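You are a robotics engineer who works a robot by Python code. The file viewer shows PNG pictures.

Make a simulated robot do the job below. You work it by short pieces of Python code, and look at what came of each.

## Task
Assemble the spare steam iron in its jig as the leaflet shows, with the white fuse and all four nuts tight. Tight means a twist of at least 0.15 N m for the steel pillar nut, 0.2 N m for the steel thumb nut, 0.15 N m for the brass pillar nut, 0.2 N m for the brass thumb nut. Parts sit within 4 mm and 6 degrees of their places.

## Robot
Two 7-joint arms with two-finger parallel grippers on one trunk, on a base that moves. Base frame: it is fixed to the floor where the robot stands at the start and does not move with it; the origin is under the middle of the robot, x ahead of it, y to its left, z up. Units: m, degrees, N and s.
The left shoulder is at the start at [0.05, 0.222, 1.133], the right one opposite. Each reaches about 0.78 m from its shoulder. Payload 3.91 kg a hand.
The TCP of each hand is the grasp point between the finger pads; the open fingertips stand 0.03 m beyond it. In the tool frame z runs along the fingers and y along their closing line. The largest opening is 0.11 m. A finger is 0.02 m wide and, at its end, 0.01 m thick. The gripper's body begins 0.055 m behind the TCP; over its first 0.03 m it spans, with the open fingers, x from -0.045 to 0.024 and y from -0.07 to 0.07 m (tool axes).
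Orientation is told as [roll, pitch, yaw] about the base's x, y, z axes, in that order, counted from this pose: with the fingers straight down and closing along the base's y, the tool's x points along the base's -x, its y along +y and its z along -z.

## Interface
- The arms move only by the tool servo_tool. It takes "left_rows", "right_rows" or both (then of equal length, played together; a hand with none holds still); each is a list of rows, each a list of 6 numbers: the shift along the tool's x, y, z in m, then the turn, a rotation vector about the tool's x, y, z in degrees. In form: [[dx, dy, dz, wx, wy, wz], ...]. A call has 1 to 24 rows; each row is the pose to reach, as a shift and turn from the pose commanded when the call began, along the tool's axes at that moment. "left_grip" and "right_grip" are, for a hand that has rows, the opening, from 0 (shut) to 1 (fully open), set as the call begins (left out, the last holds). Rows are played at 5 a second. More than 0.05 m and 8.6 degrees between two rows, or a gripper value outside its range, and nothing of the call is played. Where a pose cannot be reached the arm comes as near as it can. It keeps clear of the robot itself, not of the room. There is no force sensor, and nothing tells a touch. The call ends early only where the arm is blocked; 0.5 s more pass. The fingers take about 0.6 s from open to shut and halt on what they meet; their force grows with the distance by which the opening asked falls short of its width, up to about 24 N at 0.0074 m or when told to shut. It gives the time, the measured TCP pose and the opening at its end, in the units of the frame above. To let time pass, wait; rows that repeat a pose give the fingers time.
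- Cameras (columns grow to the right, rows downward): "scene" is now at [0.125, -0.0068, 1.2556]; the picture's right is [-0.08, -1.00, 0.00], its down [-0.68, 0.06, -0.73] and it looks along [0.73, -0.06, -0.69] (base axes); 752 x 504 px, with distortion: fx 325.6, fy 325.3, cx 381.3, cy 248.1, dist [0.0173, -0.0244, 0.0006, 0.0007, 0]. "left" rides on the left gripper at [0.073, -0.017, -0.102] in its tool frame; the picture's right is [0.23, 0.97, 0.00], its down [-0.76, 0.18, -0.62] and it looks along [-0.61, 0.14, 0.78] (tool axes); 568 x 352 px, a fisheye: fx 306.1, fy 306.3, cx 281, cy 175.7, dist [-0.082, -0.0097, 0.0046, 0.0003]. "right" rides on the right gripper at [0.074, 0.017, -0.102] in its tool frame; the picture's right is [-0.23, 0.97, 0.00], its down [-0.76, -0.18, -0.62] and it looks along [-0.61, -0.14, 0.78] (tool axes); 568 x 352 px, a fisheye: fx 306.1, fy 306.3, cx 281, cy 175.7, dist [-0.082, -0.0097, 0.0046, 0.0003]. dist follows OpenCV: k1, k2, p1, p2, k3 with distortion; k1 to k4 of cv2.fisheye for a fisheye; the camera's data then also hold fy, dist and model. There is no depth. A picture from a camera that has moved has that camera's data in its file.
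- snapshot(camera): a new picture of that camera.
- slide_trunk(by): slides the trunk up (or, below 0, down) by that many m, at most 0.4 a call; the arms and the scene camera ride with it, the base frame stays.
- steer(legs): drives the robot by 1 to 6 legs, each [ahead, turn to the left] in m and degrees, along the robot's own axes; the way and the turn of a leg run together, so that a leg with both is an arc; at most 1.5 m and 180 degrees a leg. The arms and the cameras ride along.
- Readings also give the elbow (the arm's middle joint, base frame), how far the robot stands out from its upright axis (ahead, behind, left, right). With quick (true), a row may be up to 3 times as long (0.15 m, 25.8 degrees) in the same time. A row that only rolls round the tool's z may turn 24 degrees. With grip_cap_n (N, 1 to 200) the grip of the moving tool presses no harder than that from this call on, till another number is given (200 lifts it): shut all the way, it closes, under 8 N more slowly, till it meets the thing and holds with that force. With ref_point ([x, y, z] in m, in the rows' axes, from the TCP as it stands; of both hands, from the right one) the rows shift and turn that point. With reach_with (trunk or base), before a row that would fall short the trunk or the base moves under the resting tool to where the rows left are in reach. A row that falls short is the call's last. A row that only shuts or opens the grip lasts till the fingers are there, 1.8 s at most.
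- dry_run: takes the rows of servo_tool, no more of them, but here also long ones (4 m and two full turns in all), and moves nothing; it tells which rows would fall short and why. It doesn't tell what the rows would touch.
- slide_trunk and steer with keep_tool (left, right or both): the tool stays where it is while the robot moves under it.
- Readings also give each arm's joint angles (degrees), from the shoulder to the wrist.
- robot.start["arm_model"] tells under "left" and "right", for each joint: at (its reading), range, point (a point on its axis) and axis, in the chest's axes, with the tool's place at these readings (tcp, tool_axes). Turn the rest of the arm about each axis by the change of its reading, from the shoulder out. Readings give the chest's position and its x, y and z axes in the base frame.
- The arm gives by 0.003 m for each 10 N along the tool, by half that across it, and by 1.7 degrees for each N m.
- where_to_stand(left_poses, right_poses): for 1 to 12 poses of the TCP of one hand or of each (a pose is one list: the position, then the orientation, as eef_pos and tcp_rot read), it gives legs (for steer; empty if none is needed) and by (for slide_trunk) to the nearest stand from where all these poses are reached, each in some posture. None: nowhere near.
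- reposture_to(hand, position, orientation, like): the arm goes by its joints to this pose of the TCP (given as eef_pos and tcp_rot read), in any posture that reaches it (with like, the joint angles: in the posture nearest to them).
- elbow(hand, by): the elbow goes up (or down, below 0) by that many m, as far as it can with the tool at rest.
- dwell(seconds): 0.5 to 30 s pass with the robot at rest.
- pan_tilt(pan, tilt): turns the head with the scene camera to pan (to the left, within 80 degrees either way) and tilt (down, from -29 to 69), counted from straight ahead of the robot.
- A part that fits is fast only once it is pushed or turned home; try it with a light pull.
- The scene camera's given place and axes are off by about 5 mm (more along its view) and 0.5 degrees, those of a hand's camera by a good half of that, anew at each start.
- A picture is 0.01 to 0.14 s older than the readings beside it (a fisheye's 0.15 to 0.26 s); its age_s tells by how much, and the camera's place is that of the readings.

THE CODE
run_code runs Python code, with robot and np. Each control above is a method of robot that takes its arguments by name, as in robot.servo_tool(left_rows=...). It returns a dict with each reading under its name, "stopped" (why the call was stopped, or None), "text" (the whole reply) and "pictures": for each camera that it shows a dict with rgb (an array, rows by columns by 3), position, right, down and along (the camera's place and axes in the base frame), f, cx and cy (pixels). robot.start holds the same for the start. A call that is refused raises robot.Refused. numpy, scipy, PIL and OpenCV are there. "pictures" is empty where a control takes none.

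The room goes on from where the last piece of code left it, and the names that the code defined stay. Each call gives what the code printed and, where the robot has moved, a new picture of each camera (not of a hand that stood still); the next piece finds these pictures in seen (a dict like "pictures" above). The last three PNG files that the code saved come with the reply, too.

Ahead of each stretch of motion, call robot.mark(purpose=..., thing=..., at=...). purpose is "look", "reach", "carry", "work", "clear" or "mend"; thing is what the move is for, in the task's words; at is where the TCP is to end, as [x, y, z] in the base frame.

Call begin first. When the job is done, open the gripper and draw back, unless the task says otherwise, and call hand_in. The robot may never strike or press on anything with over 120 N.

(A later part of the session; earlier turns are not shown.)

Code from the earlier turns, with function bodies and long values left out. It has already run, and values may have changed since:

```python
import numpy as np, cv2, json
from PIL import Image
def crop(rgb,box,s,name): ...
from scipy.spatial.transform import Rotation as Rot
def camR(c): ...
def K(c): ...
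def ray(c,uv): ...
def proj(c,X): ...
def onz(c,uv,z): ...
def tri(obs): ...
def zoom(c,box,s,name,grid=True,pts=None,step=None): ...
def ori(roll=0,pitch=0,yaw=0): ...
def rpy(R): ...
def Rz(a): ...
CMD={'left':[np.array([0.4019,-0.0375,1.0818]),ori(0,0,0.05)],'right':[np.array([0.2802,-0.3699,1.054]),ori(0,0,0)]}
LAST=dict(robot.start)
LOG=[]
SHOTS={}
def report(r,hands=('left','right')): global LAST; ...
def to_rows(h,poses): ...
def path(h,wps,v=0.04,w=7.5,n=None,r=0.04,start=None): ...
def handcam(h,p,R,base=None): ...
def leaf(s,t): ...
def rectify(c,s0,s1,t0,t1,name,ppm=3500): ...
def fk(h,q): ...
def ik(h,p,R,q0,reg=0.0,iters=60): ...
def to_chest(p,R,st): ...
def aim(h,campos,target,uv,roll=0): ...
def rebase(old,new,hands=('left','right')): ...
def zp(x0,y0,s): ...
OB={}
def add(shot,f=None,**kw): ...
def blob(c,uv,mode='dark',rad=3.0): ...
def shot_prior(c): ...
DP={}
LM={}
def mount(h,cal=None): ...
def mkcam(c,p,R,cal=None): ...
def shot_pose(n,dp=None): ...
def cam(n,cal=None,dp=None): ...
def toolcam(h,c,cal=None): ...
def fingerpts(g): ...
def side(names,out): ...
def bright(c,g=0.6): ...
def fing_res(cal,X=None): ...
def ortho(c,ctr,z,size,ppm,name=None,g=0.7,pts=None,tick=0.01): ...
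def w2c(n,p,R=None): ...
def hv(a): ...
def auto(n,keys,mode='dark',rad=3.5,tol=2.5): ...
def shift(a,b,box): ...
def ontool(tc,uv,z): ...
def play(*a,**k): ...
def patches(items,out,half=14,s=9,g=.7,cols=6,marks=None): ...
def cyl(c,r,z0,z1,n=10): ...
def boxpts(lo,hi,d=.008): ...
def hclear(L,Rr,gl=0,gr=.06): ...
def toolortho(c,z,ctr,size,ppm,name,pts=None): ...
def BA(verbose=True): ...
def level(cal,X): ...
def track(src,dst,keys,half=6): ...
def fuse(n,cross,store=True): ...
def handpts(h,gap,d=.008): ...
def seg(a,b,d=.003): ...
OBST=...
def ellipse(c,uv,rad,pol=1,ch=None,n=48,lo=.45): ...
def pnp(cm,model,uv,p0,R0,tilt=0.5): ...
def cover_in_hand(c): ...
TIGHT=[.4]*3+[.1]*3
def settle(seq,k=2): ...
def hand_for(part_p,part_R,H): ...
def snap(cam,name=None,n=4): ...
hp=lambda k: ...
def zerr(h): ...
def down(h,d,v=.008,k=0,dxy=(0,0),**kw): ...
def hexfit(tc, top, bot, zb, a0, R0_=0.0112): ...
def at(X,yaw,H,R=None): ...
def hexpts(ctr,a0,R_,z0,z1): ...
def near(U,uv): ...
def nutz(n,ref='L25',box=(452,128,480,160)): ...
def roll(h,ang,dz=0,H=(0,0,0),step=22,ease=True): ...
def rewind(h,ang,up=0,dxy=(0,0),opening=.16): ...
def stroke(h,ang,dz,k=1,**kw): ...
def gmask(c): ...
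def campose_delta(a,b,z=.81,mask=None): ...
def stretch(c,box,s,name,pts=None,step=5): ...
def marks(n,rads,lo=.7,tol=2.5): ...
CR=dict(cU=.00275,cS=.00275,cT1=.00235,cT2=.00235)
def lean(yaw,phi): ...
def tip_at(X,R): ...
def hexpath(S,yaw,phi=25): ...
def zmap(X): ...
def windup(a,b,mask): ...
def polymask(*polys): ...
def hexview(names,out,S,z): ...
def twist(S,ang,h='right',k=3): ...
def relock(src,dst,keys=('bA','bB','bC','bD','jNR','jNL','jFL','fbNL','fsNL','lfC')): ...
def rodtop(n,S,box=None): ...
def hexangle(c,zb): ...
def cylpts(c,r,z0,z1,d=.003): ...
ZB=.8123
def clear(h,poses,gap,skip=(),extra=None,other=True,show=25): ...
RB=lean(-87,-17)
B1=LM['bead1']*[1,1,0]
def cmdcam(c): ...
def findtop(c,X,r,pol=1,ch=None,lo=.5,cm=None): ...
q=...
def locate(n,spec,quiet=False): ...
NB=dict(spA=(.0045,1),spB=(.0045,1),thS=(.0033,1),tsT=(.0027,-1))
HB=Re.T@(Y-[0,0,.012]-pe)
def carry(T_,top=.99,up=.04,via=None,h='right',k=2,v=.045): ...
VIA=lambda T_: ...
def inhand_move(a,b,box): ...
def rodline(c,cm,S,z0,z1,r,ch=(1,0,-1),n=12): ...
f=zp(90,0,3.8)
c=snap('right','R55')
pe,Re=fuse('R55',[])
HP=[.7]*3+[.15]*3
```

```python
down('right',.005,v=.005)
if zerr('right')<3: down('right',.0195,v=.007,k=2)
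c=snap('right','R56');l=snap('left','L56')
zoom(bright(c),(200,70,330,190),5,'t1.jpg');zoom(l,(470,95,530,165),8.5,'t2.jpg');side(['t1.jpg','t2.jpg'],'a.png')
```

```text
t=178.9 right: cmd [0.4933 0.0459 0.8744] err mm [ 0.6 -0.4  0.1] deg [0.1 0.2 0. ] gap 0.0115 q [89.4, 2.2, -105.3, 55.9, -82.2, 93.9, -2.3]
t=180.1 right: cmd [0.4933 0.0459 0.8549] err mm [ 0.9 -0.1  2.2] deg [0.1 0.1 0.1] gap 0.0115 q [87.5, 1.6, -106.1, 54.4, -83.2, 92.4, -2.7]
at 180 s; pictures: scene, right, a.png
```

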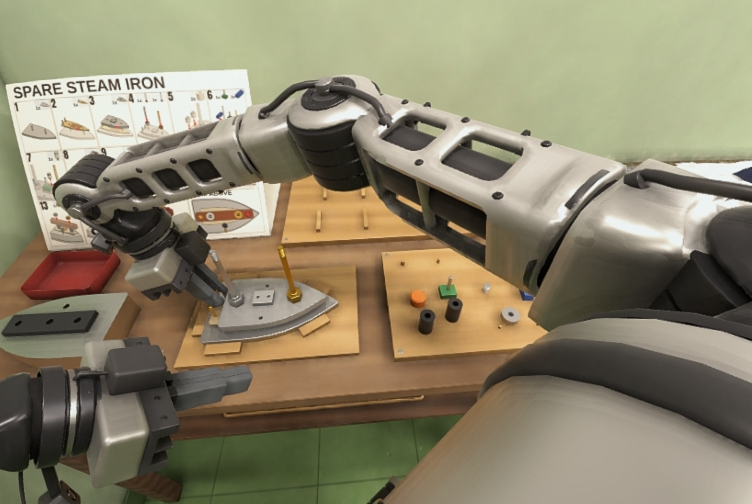

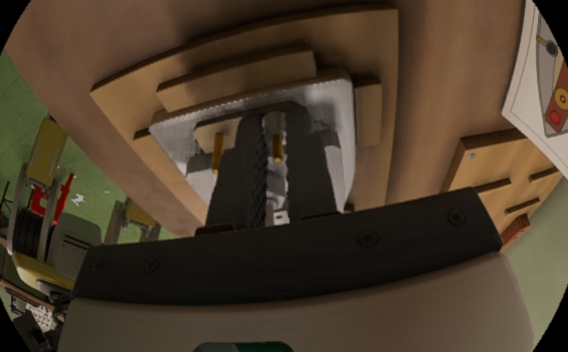

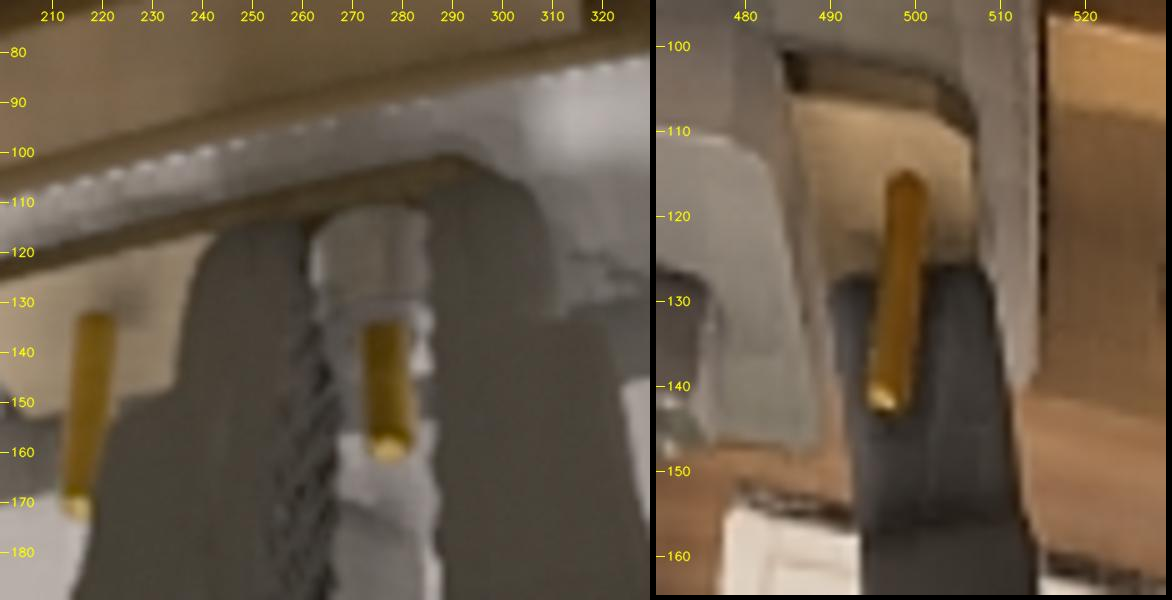

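```python
import inspect
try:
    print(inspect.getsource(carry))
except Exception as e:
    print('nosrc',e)
import dis
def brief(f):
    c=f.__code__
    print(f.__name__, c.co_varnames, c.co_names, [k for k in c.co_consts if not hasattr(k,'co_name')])
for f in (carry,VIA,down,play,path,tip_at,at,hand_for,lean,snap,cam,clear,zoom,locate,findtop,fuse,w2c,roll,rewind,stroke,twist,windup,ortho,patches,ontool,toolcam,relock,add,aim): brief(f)
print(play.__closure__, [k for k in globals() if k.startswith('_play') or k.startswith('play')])
c=snap('right','R57'); zoom(c,(150,60,450,300),3,'a.png')
c=snap('left','L57'); zoom(c,(330,40,568,240),4,'b.png')
```

```text
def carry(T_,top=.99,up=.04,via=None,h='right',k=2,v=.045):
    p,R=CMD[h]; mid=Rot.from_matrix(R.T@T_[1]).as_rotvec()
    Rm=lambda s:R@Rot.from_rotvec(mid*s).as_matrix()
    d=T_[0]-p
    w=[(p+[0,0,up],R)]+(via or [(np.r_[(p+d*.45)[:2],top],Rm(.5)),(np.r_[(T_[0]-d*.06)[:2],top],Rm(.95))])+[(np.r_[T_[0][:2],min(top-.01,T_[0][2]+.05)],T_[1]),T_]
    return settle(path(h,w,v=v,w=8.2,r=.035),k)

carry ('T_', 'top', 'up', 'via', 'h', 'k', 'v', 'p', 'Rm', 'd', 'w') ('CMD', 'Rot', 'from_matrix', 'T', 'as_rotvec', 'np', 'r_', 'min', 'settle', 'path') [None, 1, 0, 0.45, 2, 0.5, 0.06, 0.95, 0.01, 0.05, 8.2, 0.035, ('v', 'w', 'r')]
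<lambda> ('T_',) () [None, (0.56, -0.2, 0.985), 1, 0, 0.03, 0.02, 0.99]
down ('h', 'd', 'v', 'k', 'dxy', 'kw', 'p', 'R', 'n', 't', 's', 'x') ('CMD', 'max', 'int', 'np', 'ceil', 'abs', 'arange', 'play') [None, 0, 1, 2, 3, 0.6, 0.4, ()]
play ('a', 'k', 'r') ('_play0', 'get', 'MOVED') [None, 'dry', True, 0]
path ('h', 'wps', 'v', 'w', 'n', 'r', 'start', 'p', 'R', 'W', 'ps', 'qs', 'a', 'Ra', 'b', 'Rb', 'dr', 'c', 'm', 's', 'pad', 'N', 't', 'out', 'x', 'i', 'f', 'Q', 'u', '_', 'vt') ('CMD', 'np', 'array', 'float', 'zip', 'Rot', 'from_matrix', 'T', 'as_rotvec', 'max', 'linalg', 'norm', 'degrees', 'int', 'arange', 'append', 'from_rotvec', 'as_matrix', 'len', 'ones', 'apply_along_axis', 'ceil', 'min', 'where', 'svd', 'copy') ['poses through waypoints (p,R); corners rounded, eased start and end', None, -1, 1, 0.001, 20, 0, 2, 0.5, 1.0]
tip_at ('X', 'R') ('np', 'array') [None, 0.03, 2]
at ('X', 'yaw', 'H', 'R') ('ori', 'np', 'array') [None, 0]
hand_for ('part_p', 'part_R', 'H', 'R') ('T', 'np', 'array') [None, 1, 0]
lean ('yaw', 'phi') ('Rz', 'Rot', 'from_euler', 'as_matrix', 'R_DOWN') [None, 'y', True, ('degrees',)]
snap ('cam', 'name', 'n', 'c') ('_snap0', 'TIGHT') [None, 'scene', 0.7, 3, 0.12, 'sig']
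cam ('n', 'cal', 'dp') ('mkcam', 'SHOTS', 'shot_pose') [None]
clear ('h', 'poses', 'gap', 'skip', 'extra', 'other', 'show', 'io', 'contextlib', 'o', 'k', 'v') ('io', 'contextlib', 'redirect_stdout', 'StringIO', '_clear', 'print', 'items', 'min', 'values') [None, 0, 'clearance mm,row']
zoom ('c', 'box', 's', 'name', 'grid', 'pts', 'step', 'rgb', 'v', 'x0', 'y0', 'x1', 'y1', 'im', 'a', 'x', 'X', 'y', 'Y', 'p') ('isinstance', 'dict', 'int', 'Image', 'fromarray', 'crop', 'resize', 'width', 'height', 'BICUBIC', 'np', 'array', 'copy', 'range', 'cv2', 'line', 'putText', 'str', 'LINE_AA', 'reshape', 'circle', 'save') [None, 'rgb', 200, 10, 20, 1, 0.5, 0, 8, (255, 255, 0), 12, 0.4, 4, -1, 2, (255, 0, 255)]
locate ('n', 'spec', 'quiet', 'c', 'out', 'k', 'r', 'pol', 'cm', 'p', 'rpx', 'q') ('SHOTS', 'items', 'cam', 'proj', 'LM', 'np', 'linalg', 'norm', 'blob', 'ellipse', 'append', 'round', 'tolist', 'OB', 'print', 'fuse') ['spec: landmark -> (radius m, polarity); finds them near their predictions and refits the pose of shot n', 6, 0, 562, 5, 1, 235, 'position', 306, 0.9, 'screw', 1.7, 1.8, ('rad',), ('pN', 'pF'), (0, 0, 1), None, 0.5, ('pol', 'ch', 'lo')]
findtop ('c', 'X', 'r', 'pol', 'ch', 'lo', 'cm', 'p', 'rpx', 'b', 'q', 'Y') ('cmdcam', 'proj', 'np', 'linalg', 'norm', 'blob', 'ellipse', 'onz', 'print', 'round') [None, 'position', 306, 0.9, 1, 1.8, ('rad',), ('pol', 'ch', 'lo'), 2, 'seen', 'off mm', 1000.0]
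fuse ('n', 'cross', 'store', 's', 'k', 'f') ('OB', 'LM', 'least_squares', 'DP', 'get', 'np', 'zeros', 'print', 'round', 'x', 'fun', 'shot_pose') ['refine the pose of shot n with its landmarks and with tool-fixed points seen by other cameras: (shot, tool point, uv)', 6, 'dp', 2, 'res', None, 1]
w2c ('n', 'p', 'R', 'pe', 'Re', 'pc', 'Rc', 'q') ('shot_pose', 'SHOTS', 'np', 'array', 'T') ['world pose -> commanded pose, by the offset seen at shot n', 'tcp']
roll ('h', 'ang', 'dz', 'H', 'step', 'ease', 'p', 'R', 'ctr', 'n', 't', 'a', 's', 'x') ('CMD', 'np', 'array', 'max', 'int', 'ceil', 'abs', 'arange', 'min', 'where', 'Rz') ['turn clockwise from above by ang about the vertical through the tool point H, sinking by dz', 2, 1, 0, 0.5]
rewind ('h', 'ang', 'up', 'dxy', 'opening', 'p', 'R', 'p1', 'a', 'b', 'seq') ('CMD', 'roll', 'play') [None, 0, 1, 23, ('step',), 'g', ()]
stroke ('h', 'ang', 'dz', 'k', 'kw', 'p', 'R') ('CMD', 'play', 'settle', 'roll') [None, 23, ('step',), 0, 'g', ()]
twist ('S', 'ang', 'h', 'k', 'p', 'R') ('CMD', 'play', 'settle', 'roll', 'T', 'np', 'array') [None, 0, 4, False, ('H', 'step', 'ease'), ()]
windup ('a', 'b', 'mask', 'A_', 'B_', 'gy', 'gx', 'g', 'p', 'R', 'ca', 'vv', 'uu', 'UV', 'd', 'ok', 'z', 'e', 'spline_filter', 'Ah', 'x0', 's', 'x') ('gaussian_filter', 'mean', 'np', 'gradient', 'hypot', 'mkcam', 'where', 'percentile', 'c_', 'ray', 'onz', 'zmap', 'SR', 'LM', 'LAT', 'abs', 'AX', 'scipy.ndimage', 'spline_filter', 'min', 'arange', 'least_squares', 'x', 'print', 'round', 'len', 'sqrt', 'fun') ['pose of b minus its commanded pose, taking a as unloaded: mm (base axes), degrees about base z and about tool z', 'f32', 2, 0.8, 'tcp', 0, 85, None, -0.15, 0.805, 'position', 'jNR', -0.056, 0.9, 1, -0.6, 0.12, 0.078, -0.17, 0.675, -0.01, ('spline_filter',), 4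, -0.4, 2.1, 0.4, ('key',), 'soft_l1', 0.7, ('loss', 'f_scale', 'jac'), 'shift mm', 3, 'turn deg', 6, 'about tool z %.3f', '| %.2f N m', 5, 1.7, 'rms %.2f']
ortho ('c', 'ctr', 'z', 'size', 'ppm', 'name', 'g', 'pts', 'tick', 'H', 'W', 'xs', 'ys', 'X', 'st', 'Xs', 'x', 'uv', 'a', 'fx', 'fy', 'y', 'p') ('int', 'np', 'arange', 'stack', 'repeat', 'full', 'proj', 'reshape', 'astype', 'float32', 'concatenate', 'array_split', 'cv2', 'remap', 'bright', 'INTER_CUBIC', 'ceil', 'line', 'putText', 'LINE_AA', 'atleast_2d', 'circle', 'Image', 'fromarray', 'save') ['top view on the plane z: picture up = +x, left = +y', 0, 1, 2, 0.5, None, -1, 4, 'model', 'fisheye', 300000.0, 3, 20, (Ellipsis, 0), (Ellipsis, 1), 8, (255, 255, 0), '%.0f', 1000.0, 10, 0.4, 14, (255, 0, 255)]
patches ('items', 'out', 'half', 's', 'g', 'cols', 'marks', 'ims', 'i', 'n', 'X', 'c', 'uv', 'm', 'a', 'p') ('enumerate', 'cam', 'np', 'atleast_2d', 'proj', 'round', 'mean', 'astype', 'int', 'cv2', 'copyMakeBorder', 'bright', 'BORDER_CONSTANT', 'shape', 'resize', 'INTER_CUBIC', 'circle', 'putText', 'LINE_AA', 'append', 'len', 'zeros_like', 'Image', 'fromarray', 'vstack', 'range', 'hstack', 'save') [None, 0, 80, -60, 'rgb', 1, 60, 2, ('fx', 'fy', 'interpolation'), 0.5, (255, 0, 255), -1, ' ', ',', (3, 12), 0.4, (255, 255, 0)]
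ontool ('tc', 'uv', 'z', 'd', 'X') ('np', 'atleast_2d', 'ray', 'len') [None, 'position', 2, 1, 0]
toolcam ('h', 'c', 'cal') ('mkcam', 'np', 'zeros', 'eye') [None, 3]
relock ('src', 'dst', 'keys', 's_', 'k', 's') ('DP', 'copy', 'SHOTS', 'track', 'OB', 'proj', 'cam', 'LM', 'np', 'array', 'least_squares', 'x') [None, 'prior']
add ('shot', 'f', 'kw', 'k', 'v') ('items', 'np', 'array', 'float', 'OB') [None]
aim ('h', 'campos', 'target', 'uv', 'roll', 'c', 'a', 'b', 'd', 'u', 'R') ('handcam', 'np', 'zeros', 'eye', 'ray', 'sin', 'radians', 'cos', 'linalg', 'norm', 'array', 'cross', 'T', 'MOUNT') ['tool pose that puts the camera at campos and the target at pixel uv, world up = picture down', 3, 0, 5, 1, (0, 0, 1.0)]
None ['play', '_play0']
at 180 s; pictures: a.png, b.png
```

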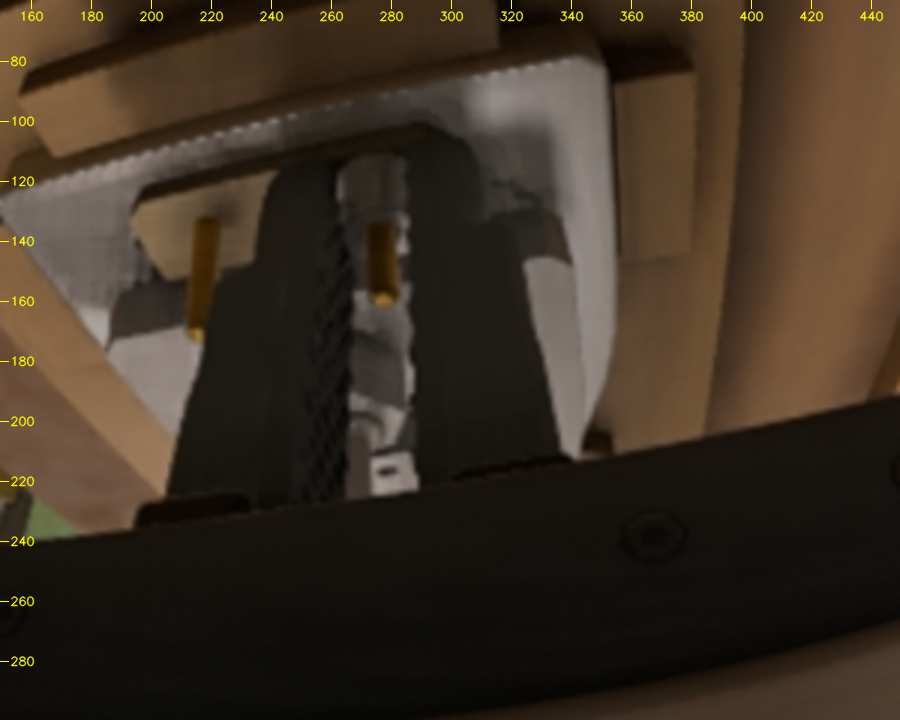

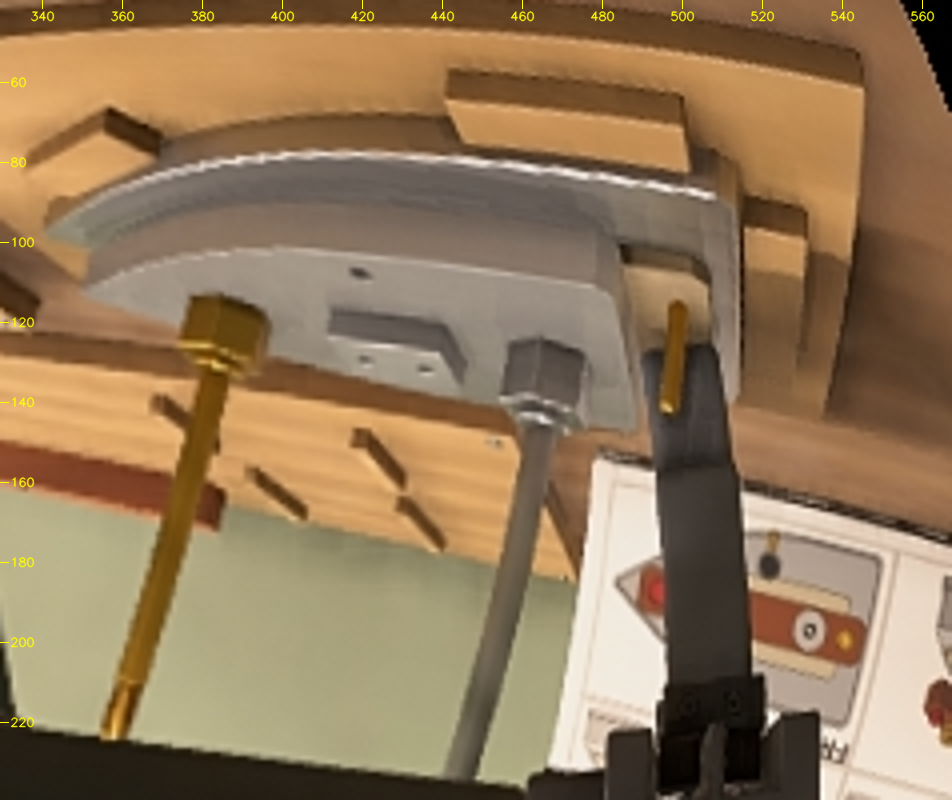

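```python
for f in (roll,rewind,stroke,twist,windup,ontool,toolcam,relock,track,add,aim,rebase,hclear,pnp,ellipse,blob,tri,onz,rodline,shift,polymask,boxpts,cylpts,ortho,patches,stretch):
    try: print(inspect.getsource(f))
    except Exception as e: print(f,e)
print({k:(np.round(v.min(0),3).tolist(),np.round(v.max(0),3).tolist()) for k,v in OBST.items()})
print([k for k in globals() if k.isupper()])
```

```text
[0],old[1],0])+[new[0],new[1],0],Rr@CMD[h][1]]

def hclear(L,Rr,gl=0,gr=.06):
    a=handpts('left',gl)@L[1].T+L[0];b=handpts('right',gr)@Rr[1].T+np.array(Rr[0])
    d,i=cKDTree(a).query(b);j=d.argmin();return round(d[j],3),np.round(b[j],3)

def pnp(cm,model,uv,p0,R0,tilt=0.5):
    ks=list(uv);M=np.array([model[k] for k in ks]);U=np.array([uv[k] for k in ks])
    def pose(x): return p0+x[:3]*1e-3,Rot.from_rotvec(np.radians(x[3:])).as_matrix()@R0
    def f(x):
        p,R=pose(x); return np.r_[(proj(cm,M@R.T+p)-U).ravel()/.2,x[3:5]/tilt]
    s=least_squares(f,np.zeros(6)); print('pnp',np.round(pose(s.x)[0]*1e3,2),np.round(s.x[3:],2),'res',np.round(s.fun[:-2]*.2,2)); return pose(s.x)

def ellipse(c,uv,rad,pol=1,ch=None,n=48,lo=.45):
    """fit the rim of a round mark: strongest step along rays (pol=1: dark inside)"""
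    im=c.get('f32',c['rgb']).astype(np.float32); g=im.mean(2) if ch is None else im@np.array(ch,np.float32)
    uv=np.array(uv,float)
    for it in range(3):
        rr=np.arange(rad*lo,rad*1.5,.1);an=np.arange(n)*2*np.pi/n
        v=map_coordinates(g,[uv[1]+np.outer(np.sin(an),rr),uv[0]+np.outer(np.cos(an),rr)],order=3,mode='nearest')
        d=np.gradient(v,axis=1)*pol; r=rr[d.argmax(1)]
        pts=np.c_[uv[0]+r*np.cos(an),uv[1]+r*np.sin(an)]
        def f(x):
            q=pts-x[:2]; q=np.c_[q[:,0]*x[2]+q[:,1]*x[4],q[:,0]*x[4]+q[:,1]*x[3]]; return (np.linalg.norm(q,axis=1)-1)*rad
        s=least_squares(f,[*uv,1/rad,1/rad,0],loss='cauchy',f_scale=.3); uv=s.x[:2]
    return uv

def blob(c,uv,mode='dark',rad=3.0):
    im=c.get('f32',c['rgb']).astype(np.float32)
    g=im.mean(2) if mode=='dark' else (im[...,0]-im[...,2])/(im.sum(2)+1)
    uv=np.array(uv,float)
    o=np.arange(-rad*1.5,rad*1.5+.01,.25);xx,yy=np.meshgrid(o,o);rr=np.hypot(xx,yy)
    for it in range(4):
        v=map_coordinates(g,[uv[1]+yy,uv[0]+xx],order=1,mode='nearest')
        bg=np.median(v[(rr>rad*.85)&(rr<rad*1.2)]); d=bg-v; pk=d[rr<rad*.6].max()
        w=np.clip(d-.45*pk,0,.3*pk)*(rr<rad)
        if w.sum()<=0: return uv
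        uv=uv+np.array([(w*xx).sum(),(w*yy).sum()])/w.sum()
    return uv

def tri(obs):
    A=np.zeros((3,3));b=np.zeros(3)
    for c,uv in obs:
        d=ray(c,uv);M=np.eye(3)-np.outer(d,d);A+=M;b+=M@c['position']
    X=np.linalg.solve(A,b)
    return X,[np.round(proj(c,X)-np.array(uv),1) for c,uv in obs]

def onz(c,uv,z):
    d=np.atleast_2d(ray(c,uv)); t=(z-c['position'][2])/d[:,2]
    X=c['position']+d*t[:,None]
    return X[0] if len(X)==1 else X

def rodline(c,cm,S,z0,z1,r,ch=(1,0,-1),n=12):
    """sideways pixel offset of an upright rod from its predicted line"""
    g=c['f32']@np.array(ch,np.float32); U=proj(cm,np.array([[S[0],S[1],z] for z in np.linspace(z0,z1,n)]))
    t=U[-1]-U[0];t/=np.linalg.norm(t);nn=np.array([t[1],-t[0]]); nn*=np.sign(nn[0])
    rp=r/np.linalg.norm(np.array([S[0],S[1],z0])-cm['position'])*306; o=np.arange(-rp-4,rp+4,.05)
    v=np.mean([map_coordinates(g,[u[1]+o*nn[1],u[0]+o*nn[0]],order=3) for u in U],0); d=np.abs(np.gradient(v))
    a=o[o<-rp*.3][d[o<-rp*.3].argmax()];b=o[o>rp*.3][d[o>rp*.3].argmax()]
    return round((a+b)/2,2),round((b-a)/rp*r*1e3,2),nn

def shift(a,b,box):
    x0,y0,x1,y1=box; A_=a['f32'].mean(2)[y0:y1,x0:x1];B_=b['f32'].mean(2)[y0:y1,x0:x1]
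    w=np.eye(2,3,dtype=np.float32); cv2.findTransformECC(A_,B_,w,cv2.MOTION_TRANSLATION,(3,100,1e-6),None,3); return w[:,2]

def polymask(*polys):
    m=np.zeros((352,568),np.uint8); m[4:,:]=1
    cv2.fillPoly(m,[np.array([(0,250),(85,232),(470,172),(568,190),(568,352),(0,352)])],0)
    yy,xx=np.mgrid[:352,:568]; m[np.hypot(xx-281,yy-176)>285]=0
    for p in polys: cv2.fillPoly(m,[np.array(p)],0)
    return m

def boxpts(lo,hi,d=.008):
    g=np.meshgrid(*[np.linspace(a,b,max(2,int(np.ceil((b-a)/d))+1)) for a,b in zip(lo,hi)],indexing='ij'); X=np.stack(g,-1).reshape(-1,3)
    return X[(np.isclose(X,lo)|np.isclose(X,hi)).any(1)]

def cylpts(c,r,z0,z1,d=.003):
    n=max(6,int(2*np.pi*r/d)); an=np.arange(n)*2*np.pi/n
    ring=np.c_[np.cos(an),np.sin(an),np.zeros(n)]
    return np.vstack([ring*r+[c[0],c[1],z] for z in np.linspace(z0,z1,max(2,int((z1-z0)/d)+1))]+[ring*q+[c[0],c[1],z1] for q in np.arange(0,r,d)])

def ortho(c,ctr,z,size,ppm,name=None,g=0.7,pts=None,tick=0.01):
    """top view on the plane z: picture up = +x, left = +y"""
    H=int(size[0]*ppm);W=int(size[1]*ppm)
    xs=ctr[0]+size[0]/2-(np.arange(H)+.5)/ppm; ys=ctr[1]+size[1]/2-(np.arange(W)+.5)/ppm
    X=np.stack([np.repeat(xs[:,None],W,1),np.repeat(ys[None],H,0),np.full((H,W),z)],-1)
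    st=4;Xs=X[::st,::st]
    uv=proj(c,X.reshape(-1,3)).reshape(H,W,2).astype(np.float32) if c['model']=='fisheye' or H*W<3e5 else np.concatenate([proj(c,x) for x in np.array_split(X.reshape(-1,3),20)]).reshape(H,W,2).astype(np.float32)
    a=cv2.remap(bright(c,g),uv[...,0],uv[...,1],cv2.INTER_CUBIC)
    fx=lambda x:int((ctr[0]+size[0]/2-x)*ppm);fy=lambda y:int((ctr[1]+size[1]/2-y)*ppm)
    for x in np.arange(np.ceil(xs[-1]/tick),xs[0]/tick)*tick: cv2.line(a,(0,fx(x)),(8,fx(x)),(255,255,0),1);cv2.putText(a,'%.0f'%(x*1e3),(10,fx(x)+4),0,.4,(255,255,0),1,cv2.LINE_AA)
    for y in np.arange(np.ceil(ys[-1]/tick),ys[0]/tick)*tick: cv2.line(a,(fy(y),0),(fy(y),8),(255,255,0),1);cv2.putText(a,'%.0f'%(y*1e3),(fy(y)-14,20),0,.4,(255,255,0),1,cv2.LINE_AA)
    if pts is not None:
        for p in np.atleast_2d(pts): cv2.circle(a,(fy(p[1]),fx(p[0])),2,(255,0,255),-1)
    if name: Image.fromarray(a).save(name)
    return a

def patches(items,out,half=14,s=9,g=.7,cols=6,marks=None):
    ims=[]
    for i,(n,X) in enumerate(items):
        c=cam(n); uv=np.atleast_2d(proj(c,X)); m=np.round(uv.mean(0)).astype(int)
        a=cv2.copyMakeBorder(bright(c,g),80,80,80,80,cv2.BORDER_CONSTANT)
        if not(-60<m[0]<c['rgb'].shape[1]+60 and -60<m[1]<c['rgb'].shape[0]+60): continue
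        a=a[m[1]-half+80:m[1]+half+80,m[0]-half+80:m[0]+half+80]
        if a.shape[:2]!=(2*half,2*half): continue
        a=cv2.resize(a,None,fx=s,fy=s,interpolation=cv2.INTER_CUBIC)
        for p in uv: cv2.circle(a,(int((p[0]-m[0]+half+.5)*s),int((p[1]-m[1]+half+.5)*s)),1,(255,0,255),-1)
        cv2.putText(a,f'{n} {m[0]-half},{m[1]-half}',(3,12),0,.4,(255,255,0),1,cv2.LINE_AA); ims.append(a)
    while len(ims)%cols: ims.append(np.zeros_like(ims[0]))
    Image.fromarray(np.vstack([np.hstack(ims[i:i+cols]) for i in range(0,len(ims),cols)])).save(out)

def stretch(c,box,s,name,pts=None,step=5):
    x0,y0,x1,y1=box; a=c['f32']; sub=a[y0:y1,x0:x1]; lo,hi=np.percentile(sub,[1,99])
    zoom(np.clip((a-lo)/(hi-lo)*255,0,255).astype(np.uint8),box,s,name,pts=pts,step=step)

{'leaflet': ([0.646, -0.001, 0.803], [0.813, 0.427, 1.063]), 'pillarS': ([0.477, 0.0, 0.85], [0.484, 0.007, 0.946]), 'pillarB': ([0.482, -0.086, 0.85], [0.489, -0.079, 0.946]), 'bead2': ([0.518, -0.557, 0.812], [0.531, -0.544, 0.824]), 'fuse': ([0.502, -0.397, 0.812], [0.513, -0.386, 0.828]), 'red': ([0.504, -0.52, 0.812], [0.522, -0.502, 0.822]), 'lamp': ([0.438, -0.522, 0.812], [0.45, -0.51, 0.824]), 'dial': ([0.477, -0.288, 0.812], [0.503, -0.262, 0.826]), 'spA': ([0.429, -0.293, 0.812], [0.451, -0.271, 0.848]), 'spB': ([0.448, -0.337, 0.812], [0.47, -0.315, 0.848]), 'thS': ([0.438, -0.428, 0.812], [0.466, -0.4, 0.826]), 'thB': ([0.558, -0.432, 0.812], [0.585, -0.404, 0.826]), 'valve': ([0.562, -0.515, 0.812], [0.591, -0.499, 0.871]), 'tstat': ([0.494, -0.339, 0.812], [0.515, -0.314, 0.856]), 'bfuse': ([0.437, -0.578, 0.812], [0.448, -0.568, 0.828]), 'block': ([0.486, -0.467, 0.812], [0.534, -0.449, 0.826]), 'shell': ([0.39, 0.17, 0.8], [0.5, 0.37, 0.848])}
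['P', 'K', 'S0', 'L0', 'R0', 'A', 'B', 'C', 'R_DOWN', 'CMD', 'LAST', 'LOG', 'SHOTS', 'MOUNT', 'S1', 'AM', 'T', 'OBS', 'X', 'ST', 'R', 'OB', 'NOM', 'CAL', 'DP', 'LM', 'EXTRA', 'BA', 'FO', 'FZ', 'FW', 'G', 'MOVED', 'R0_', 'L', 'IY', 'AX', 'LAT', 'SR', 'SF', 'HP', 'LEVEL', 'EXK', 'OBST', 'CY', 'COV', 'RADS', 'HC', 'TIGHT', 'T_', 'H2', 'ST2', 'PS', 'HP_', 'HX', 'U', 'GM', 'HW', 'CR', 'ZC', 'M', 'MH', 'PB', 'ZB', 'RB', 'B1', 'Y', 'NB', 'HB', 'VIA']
at 180 s; pictures: none, as the robot has not moved
```

```python
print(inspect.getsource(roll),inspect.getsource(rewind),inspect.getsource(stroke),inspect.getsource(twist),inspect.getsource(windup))
print(NB); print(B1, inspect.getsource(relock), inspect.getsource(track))
p,R=CMD['right']
B2=LM['bead2'].copy()
G_=tip_at([B2[0],B2[1]-.001,ZB+.0058],RB)
Hh=(G_[0]+[0,0,.022],RB)
seq=[(p+[0,0,.002],R),(p+[0,0,.002],R),(p+[0,0,.003],R)]
st=(p+[0,0,.003],R)
seq2=path('right',[(p+[0,.002,.06],R),([.525,.06,.975],R),([.56,-.1,.985],R),([.53,-.45,.95],R),(Hh[0]+[0,0,.04],R),Hh],v=.045,r=.035,start=st)
print(len(seq2)); clear('right',seq+seq2,.024,skip=()); play(right=seq+seq2,dry=True)
```

```text
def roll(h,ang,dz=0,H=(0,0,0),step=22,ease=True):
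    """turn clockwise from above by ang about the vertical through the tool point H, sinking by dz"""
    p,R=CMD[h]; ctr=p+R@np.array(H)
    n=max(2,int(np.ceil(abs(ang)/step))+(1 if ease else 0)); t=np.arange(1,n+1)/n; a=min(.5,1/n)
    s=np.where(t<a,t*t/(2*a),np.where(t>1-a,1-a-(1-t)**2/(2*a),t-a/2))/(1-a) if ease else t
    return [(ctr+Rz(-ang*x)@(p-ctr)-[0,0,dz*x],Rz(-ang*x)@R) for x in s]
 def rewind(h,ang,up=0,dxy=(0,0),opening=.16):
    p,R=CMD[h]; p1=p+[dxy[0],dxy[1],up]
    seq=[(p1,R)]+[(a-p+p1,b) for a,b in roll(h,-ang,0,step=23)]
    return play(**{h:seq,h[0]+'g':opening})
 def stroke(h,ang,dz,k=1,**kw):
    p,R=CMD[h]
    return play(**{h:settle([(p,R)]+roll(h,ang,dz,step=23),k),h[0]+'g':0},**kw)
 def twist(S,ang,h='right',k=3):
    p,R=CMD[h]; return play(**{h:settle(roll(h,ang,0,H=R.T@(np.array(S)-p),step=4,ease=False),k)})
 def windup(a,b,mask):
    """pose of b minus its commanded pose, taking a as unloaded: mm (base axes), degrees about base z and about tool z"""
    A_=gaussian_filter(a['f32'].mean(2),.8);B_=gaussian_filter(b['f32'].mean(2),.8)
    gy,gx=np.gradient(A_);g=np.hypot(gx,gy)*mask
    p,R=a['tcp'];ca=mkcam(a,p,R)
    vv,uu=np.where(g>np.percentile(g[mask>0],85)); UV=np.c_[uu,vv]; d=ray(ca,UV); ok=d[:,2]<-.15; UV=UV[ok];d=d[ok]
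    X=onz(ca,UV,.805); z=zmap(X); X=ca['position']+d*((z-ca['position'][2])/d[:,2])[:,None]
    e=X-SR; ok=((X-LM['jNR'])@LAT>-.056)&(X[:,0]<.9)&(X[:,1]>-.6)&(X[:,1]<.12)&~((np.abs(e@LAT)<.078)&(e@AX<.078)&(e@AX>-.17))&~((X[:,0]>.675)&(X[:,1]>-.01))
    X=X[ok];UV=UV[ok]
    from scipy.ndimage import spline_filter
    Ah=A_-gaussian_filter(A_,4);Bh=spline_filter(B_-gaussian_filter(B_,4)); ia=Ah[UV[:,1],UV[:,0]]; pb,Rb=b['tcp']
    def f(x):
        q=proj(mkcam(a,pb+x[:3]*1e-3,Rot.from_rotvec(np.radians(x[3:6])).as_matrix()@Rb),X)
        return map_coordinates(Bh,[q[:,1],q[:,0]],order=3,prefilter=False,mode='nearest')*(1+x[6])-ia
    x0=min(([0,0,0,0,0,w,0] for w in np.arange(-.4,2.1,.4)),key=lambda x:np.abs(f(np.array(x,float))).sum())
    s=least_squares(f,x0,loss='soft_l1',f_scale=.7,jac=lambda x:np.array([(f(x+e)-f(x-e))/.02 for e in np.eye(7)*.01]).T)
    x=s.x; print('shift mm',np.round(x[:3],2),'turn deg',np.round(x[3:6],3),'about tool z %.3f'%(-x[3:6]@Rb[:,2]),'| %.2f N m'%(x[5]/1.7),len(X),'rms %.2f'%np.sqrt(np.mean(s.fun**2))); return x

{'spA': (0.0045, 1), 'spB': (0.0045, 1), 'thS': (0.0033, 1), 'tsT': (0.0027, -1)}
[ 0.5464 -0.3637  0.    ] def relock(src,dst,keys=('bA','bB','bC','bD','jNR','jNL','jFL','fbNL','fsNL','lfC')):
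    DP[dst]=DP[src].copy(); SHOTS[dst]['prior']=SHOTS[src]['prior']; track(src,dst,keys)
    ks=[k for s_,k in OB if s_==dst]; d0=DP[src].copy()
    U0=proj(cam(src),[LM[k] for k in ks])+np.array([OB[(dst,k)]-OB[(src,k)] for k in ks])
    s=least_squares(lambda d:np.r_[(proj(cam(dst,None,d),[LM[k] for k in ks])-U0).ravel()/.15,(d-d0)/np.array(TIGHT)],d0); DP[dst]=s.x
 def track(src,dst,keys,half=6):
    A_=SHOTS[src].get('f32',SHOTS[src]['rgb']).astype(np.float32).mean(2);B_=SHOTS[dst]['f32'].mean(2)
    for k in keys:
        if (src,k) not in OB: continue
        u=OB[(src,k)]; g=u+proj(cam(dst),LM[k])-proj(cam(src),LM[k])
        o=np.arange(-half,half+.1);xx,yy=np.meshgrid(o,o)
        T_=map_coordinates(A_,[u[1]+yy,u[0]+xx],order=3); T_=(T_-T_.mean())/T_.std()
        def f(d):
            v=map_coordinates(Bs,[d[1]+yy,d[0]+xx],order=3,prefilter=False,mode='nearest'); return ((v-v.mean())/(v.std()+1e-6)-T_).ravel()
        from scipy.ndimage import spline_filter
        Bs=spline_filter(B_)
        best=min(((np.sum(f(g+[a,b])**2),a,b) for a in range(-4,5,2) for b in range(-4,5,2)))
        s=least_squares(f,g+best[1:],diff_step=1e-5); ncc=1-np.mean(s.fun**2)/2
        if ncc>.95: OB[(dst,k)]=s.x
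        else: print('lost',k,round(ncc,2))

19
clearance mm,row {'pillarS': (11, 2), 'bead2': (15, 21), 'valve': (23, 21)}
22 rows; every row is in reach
at 180 s; pictures: scene
```

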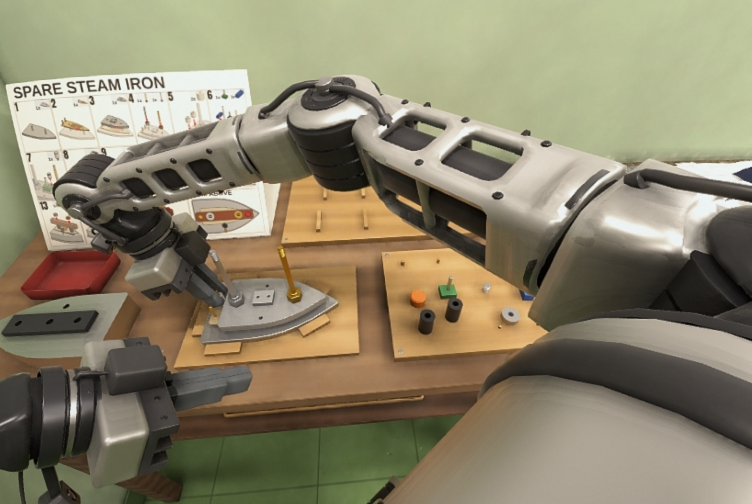

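```python
robot.mark(purpose='clear',thing='first white bead',at=(p+[0,0,.003]).tolist())
play(right=[(p+[0,0,.0015],R),(p+[0,0,.002],R)],rg=.17)
print(LAST['right_finger_gap'])
robot.mark(purpose='reach',thing='second white bead',at=Hh[0].tolist())
p,R=CMD['right']
seq2=path('right',[(p+[0,.002,.06],R),([.525,.06,.975],R),([.56,-.1,.985],R),([.53,-.45,.95],R),(Hh[0]+[0,0,.04],R),Hh],v=.045,r=.035)
play(right=settle(seq2,2))
c=snap('right','R58'); cm=cmdcam(c)
zoom(c,(200,40,380,200),5,'a.png',pts=[proj(cm,B2)])
Y,q=findtop(c,B2,.0026)
c=snap('left','L58'); zoom(c,(440,70,560,190),7,'b.png')
```

```text
t=180.8 right: cmd [0.4933 0.0459 0.8569] err mm [0.6 0.1 0.7] deg [0.1 0.1 0.1] gap 0.0184 q [87.6, 1.6, -106.0, 54.7, -83.2, 92.4, -2.6]
0.0184
t=185.0 right: cmd [ 0.5239 -0.5429  0.8688] err mm [-1.8 -1.4 -1.7] deg [0.1 0.2 0. ] gap 0.0184 q [93.5, 120.8, -109.4, 123.8, -113.7, 88.6, -49.0]
seen [276. 107.] off mm [ 0.85 -1.95  0.  ]
at 185 s; pictures: scene, right, a.png, b.png
```

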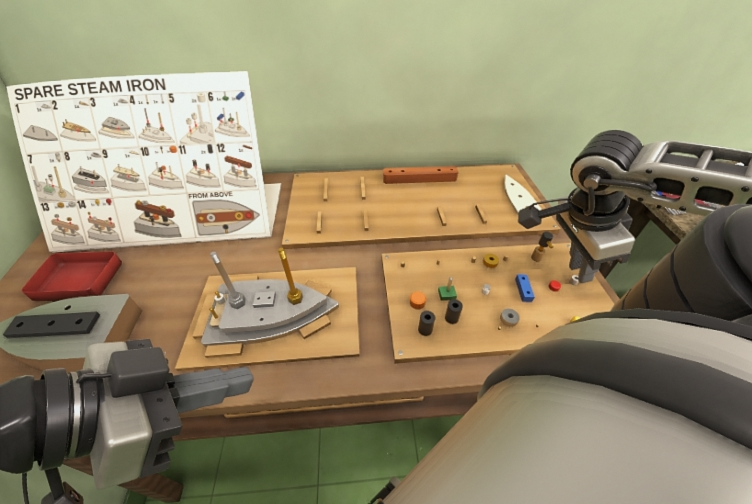

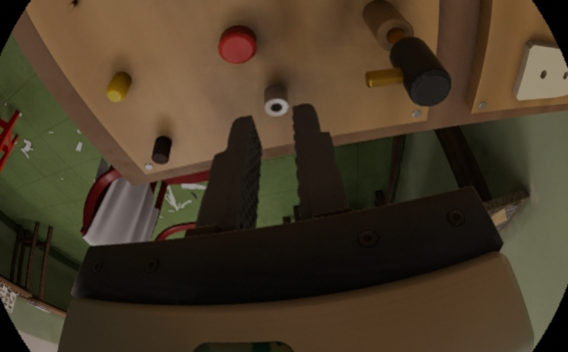

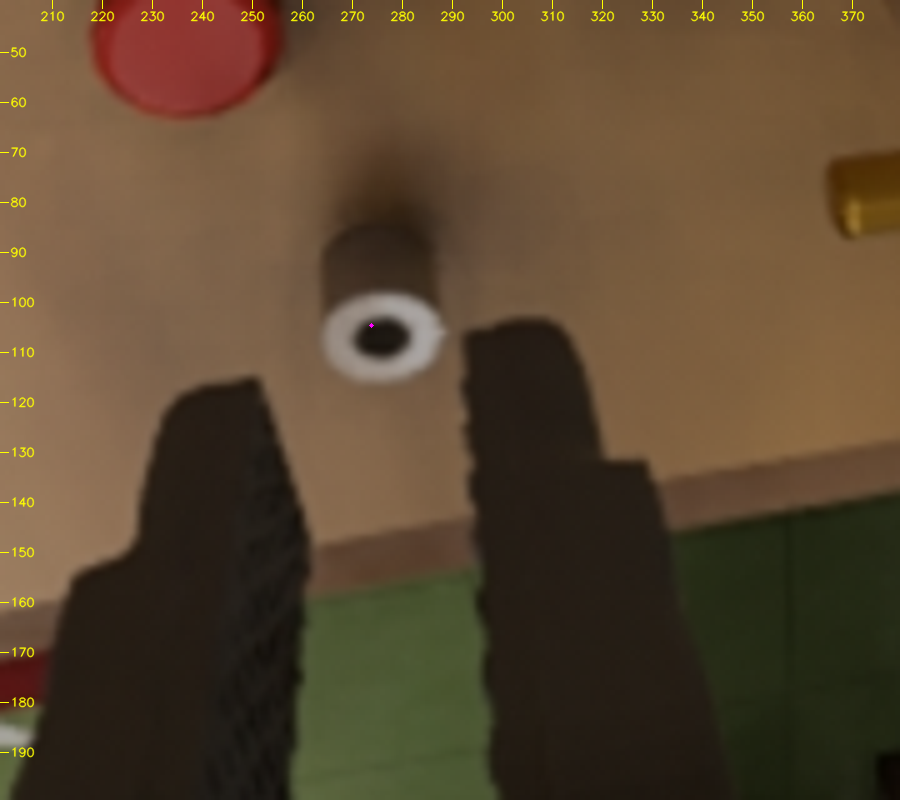

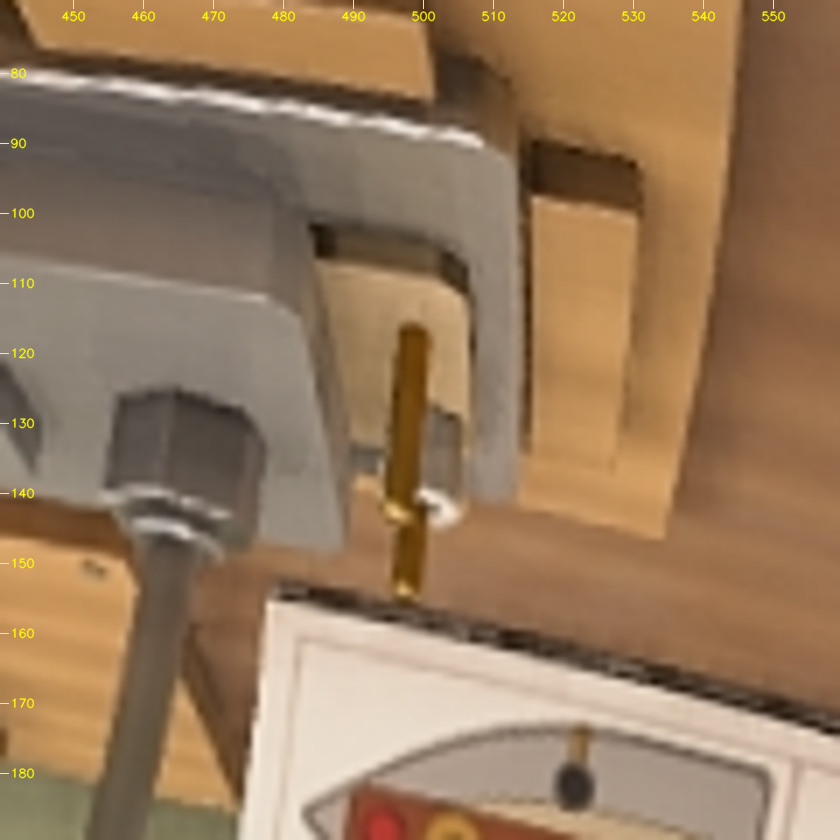

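```python
G2=(G_[0]+[.0009,-.0005,.001],RB)
robot.mark(purpose='reach',thing='second white bead',at=G2[0].tolist())
d=CMD['right'][0]-G2[0]
down('right',d[2],v=.012,k=1,dxy=(-d[0],-d[1]),rg=.22)
play(right=[G2]*2,rg=0)
c=snap('right','R59'); zoom(c,(230,80,330,170),9,'a.png')
print([k for k in SHOTS if k[0]=='R'][-14:])
tc=toolcam('right',c); print(proj(tc,HB))
```

```text
t=185.9 right: cmd [ 0.5248 -0.5434  0.8478] err mm [-0.3  1.  -0.8] deg [0.1 0.2 0. ] gap 0.0243 q [92.5, 119.1, -113.2, 122.1, -115.5, 84.3, -47.4]
t=186.7 right: cmd [ 0.5248 -0.5434  0.8478] err mm [-0.3  0.9 -0.7] deg [0.1 0.1 0.1] gap 0.0119 q [92.5, 119.1, -113.2, 122.1, -115.5, 84.3, -47.4]
['R45', 'R46', 'R47', 'R48', 'R49', 'R50', 'R51', 'R52', 'R54', 'R55', 'R56', 'R57', 'R58', 'R59']
[274.8708 120.5001]
at 187 s; pictures: scene, right, a.png
```

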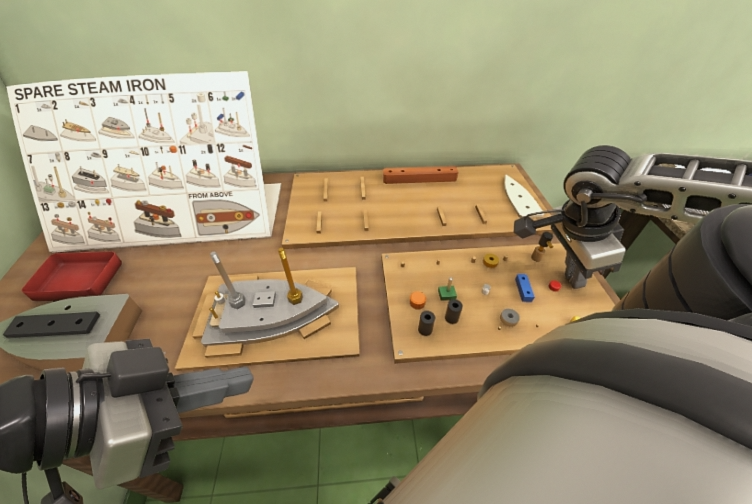

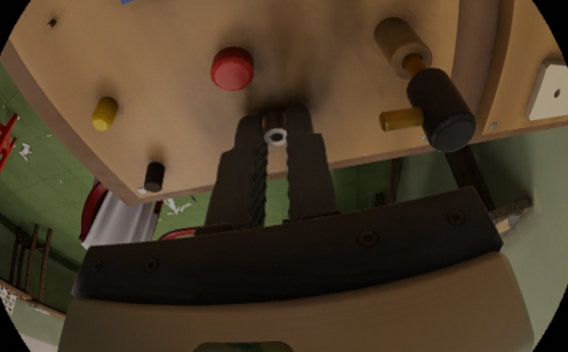

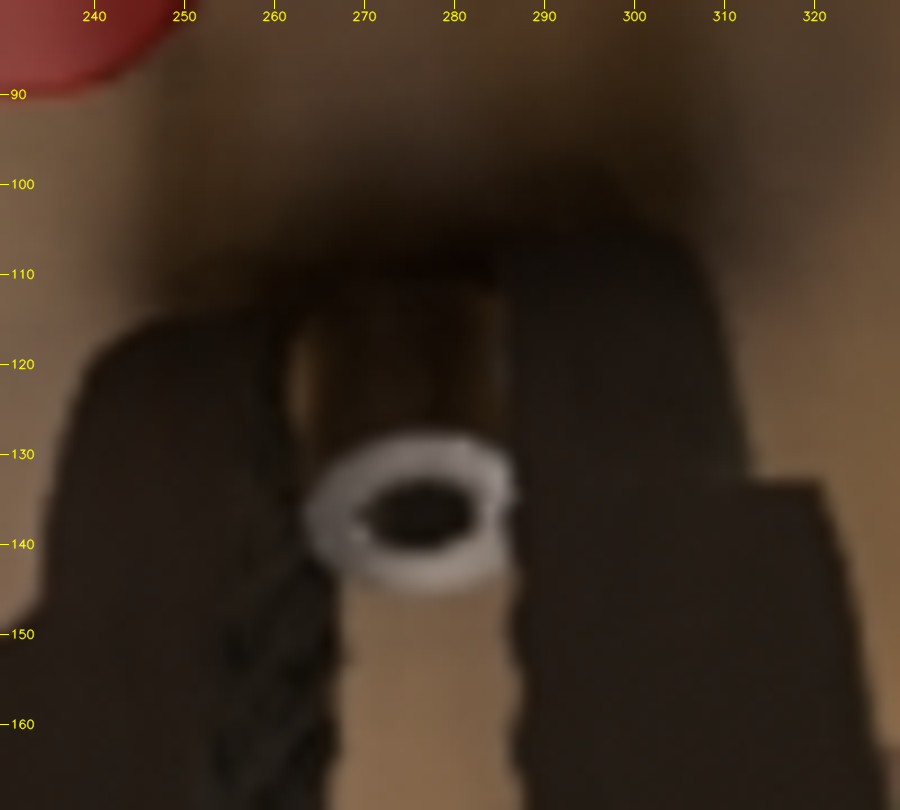

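```python
for k in ['R48','R49','R50','R51','R52','R54','R55','R56','R57','R59']:
    c=SHOTS[k]; print(k,np.round(c['tcp'][0],4),np.round(DP.get(k,[0]),2),np.round(ellipse(c,blob(c,(276,136),rad=8),5),2),[kk for s,kk in OB if s==k])
ims=[]
for k in ['R49','R50','R51','R52','R54','R55','R56','R59']:
    a=bright(SHOTS[k],.6)[60:170,230:320]; a=cv2.resize(a,None,fx=4,fy=4,interpolation=cv2.INTER_CUBIC); cv2.putText(a,k,(3,14),0,.5,(255,255,0)); ims.append(a)
Image.fromarray(np.vstack([np.hstack(ims[:4]),np.hstack(ims[4:])])).save('a.png')
print(CR, HP, TIGHT)
for l in LOG[-14:]: print(l[0],round(l[1],1),np.round(l[2],4),np.round((l[4]-l[2])*1e3,1))
```

```text
R48 [ 0.546 -0.355  0.873] [ 0.45  0.95 -0.68  0.12  0.06  0.04] [292.76 123.31] ['bead1', 'spA', 'spB', 'thS', 'tpF', 'tpM', 'tsT', 'bl1']
R49 [ 0.546  -0.356   0.8468] [0] [276.73 132.43] []
R50 [ 0.546  -0.356   0.8468] [-0.35  0.29 -0.1   0.07 -0.15 -0.01] [276.2  137.92] ['spB', 'thS', 'tsT']
R51 [0.4932 0.0468 0.8856] [0] [276.71 137.81] []
R52 [0.4935 0.0463 0.8766] [ 0.06  0.7   2.72 -0.05  0.2   0.2 ] [276.88 137.77] ['pN', 'jNL', 'bB', 'lfC', 'fbNL', 'cT1', 'cT2', 'fsNL']
R54 [0.4931 0.0463 0.8839] [-0.19  0.64  0.05  0.08  0.08  0.28] [276.66 137.82] ['pN', 'jNL', 'bB', 'lfC', 'fbNL', 'cT1', 'cT2', 'fsNL']
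R55 [0.4933 0.0459 0.8794] [-0.22 -0.1   0.27  0.08  0.07  0.28] [276.71 137.81] ['pN', 'jNL', 'bB', 'lfC', 'fbNL', 'cT1']
R56 [0.4933 0.0459 0.8549] [0] [277.26 139.19] []
R57 [0.4933 0.0459 0.8549] [0] [277.25 138.74] []
R59 [ 0.5248 -0.5434  0.8478] [0] [276.37 136.7 ] []
{'cU': 0.00275, 'cS': 0.00275, 'cT1': 0.00235, 'cT2': 0.00235} [0.7, 0.7, 0.7, 0.15, 0.15, 0.15] [0.4, 0.4, 0.4, 0.1, 0.1, 0.1]
right 166.5 [ 0.4899 -0.0945  0.8697] [-0.2 -0.5  0.9]
right 169.1 [ 0.546 -0.355  0.873] [-1.   0.7  1.6]
right 170.2 [ 0.546  -0.356   0.8468] [-0.2 -0.5 -0.6]
right 170.8 [ 0.546  -0.356   0.8468] [-0.2 -0.7 -0.6]
right 174.5 [0.4932 0.0468 0.8856] [0.4 0.8 0.9]
right 175.6 [0.4935 0.0463 0.8766] [0.9 0.1 6.1]
right 176.7 [0.4931 0.0463 0.8839] [0.2 0.2 2.6]
right 178.0 [0.4933 0.0459 0.8794] [0.2 0.2 1.2]
right 178.9 [0.4933 0.0459 0.8744] [ 0.6 -0.4  0.1]
right 180.1 [0.4933 0.0459 0.8549] [ 0.9 -0.1  2.2]
right 180.8 [0.4933 0.0459 0.8569] [0.6 0.1 0.7]
right 185.0 [ 0.5239 -0.5429  0.8688] [-1.8 -1.4 -1.7]
right 185.9 [ 0.5248 -0.5434  0.8478] [-0.3  1.  -0.8]
right 186.7 [ 0.5248 -0.5434  0.8478] [-0.3  0.9 -0.7]
at 187 s; pictures: a.png
```

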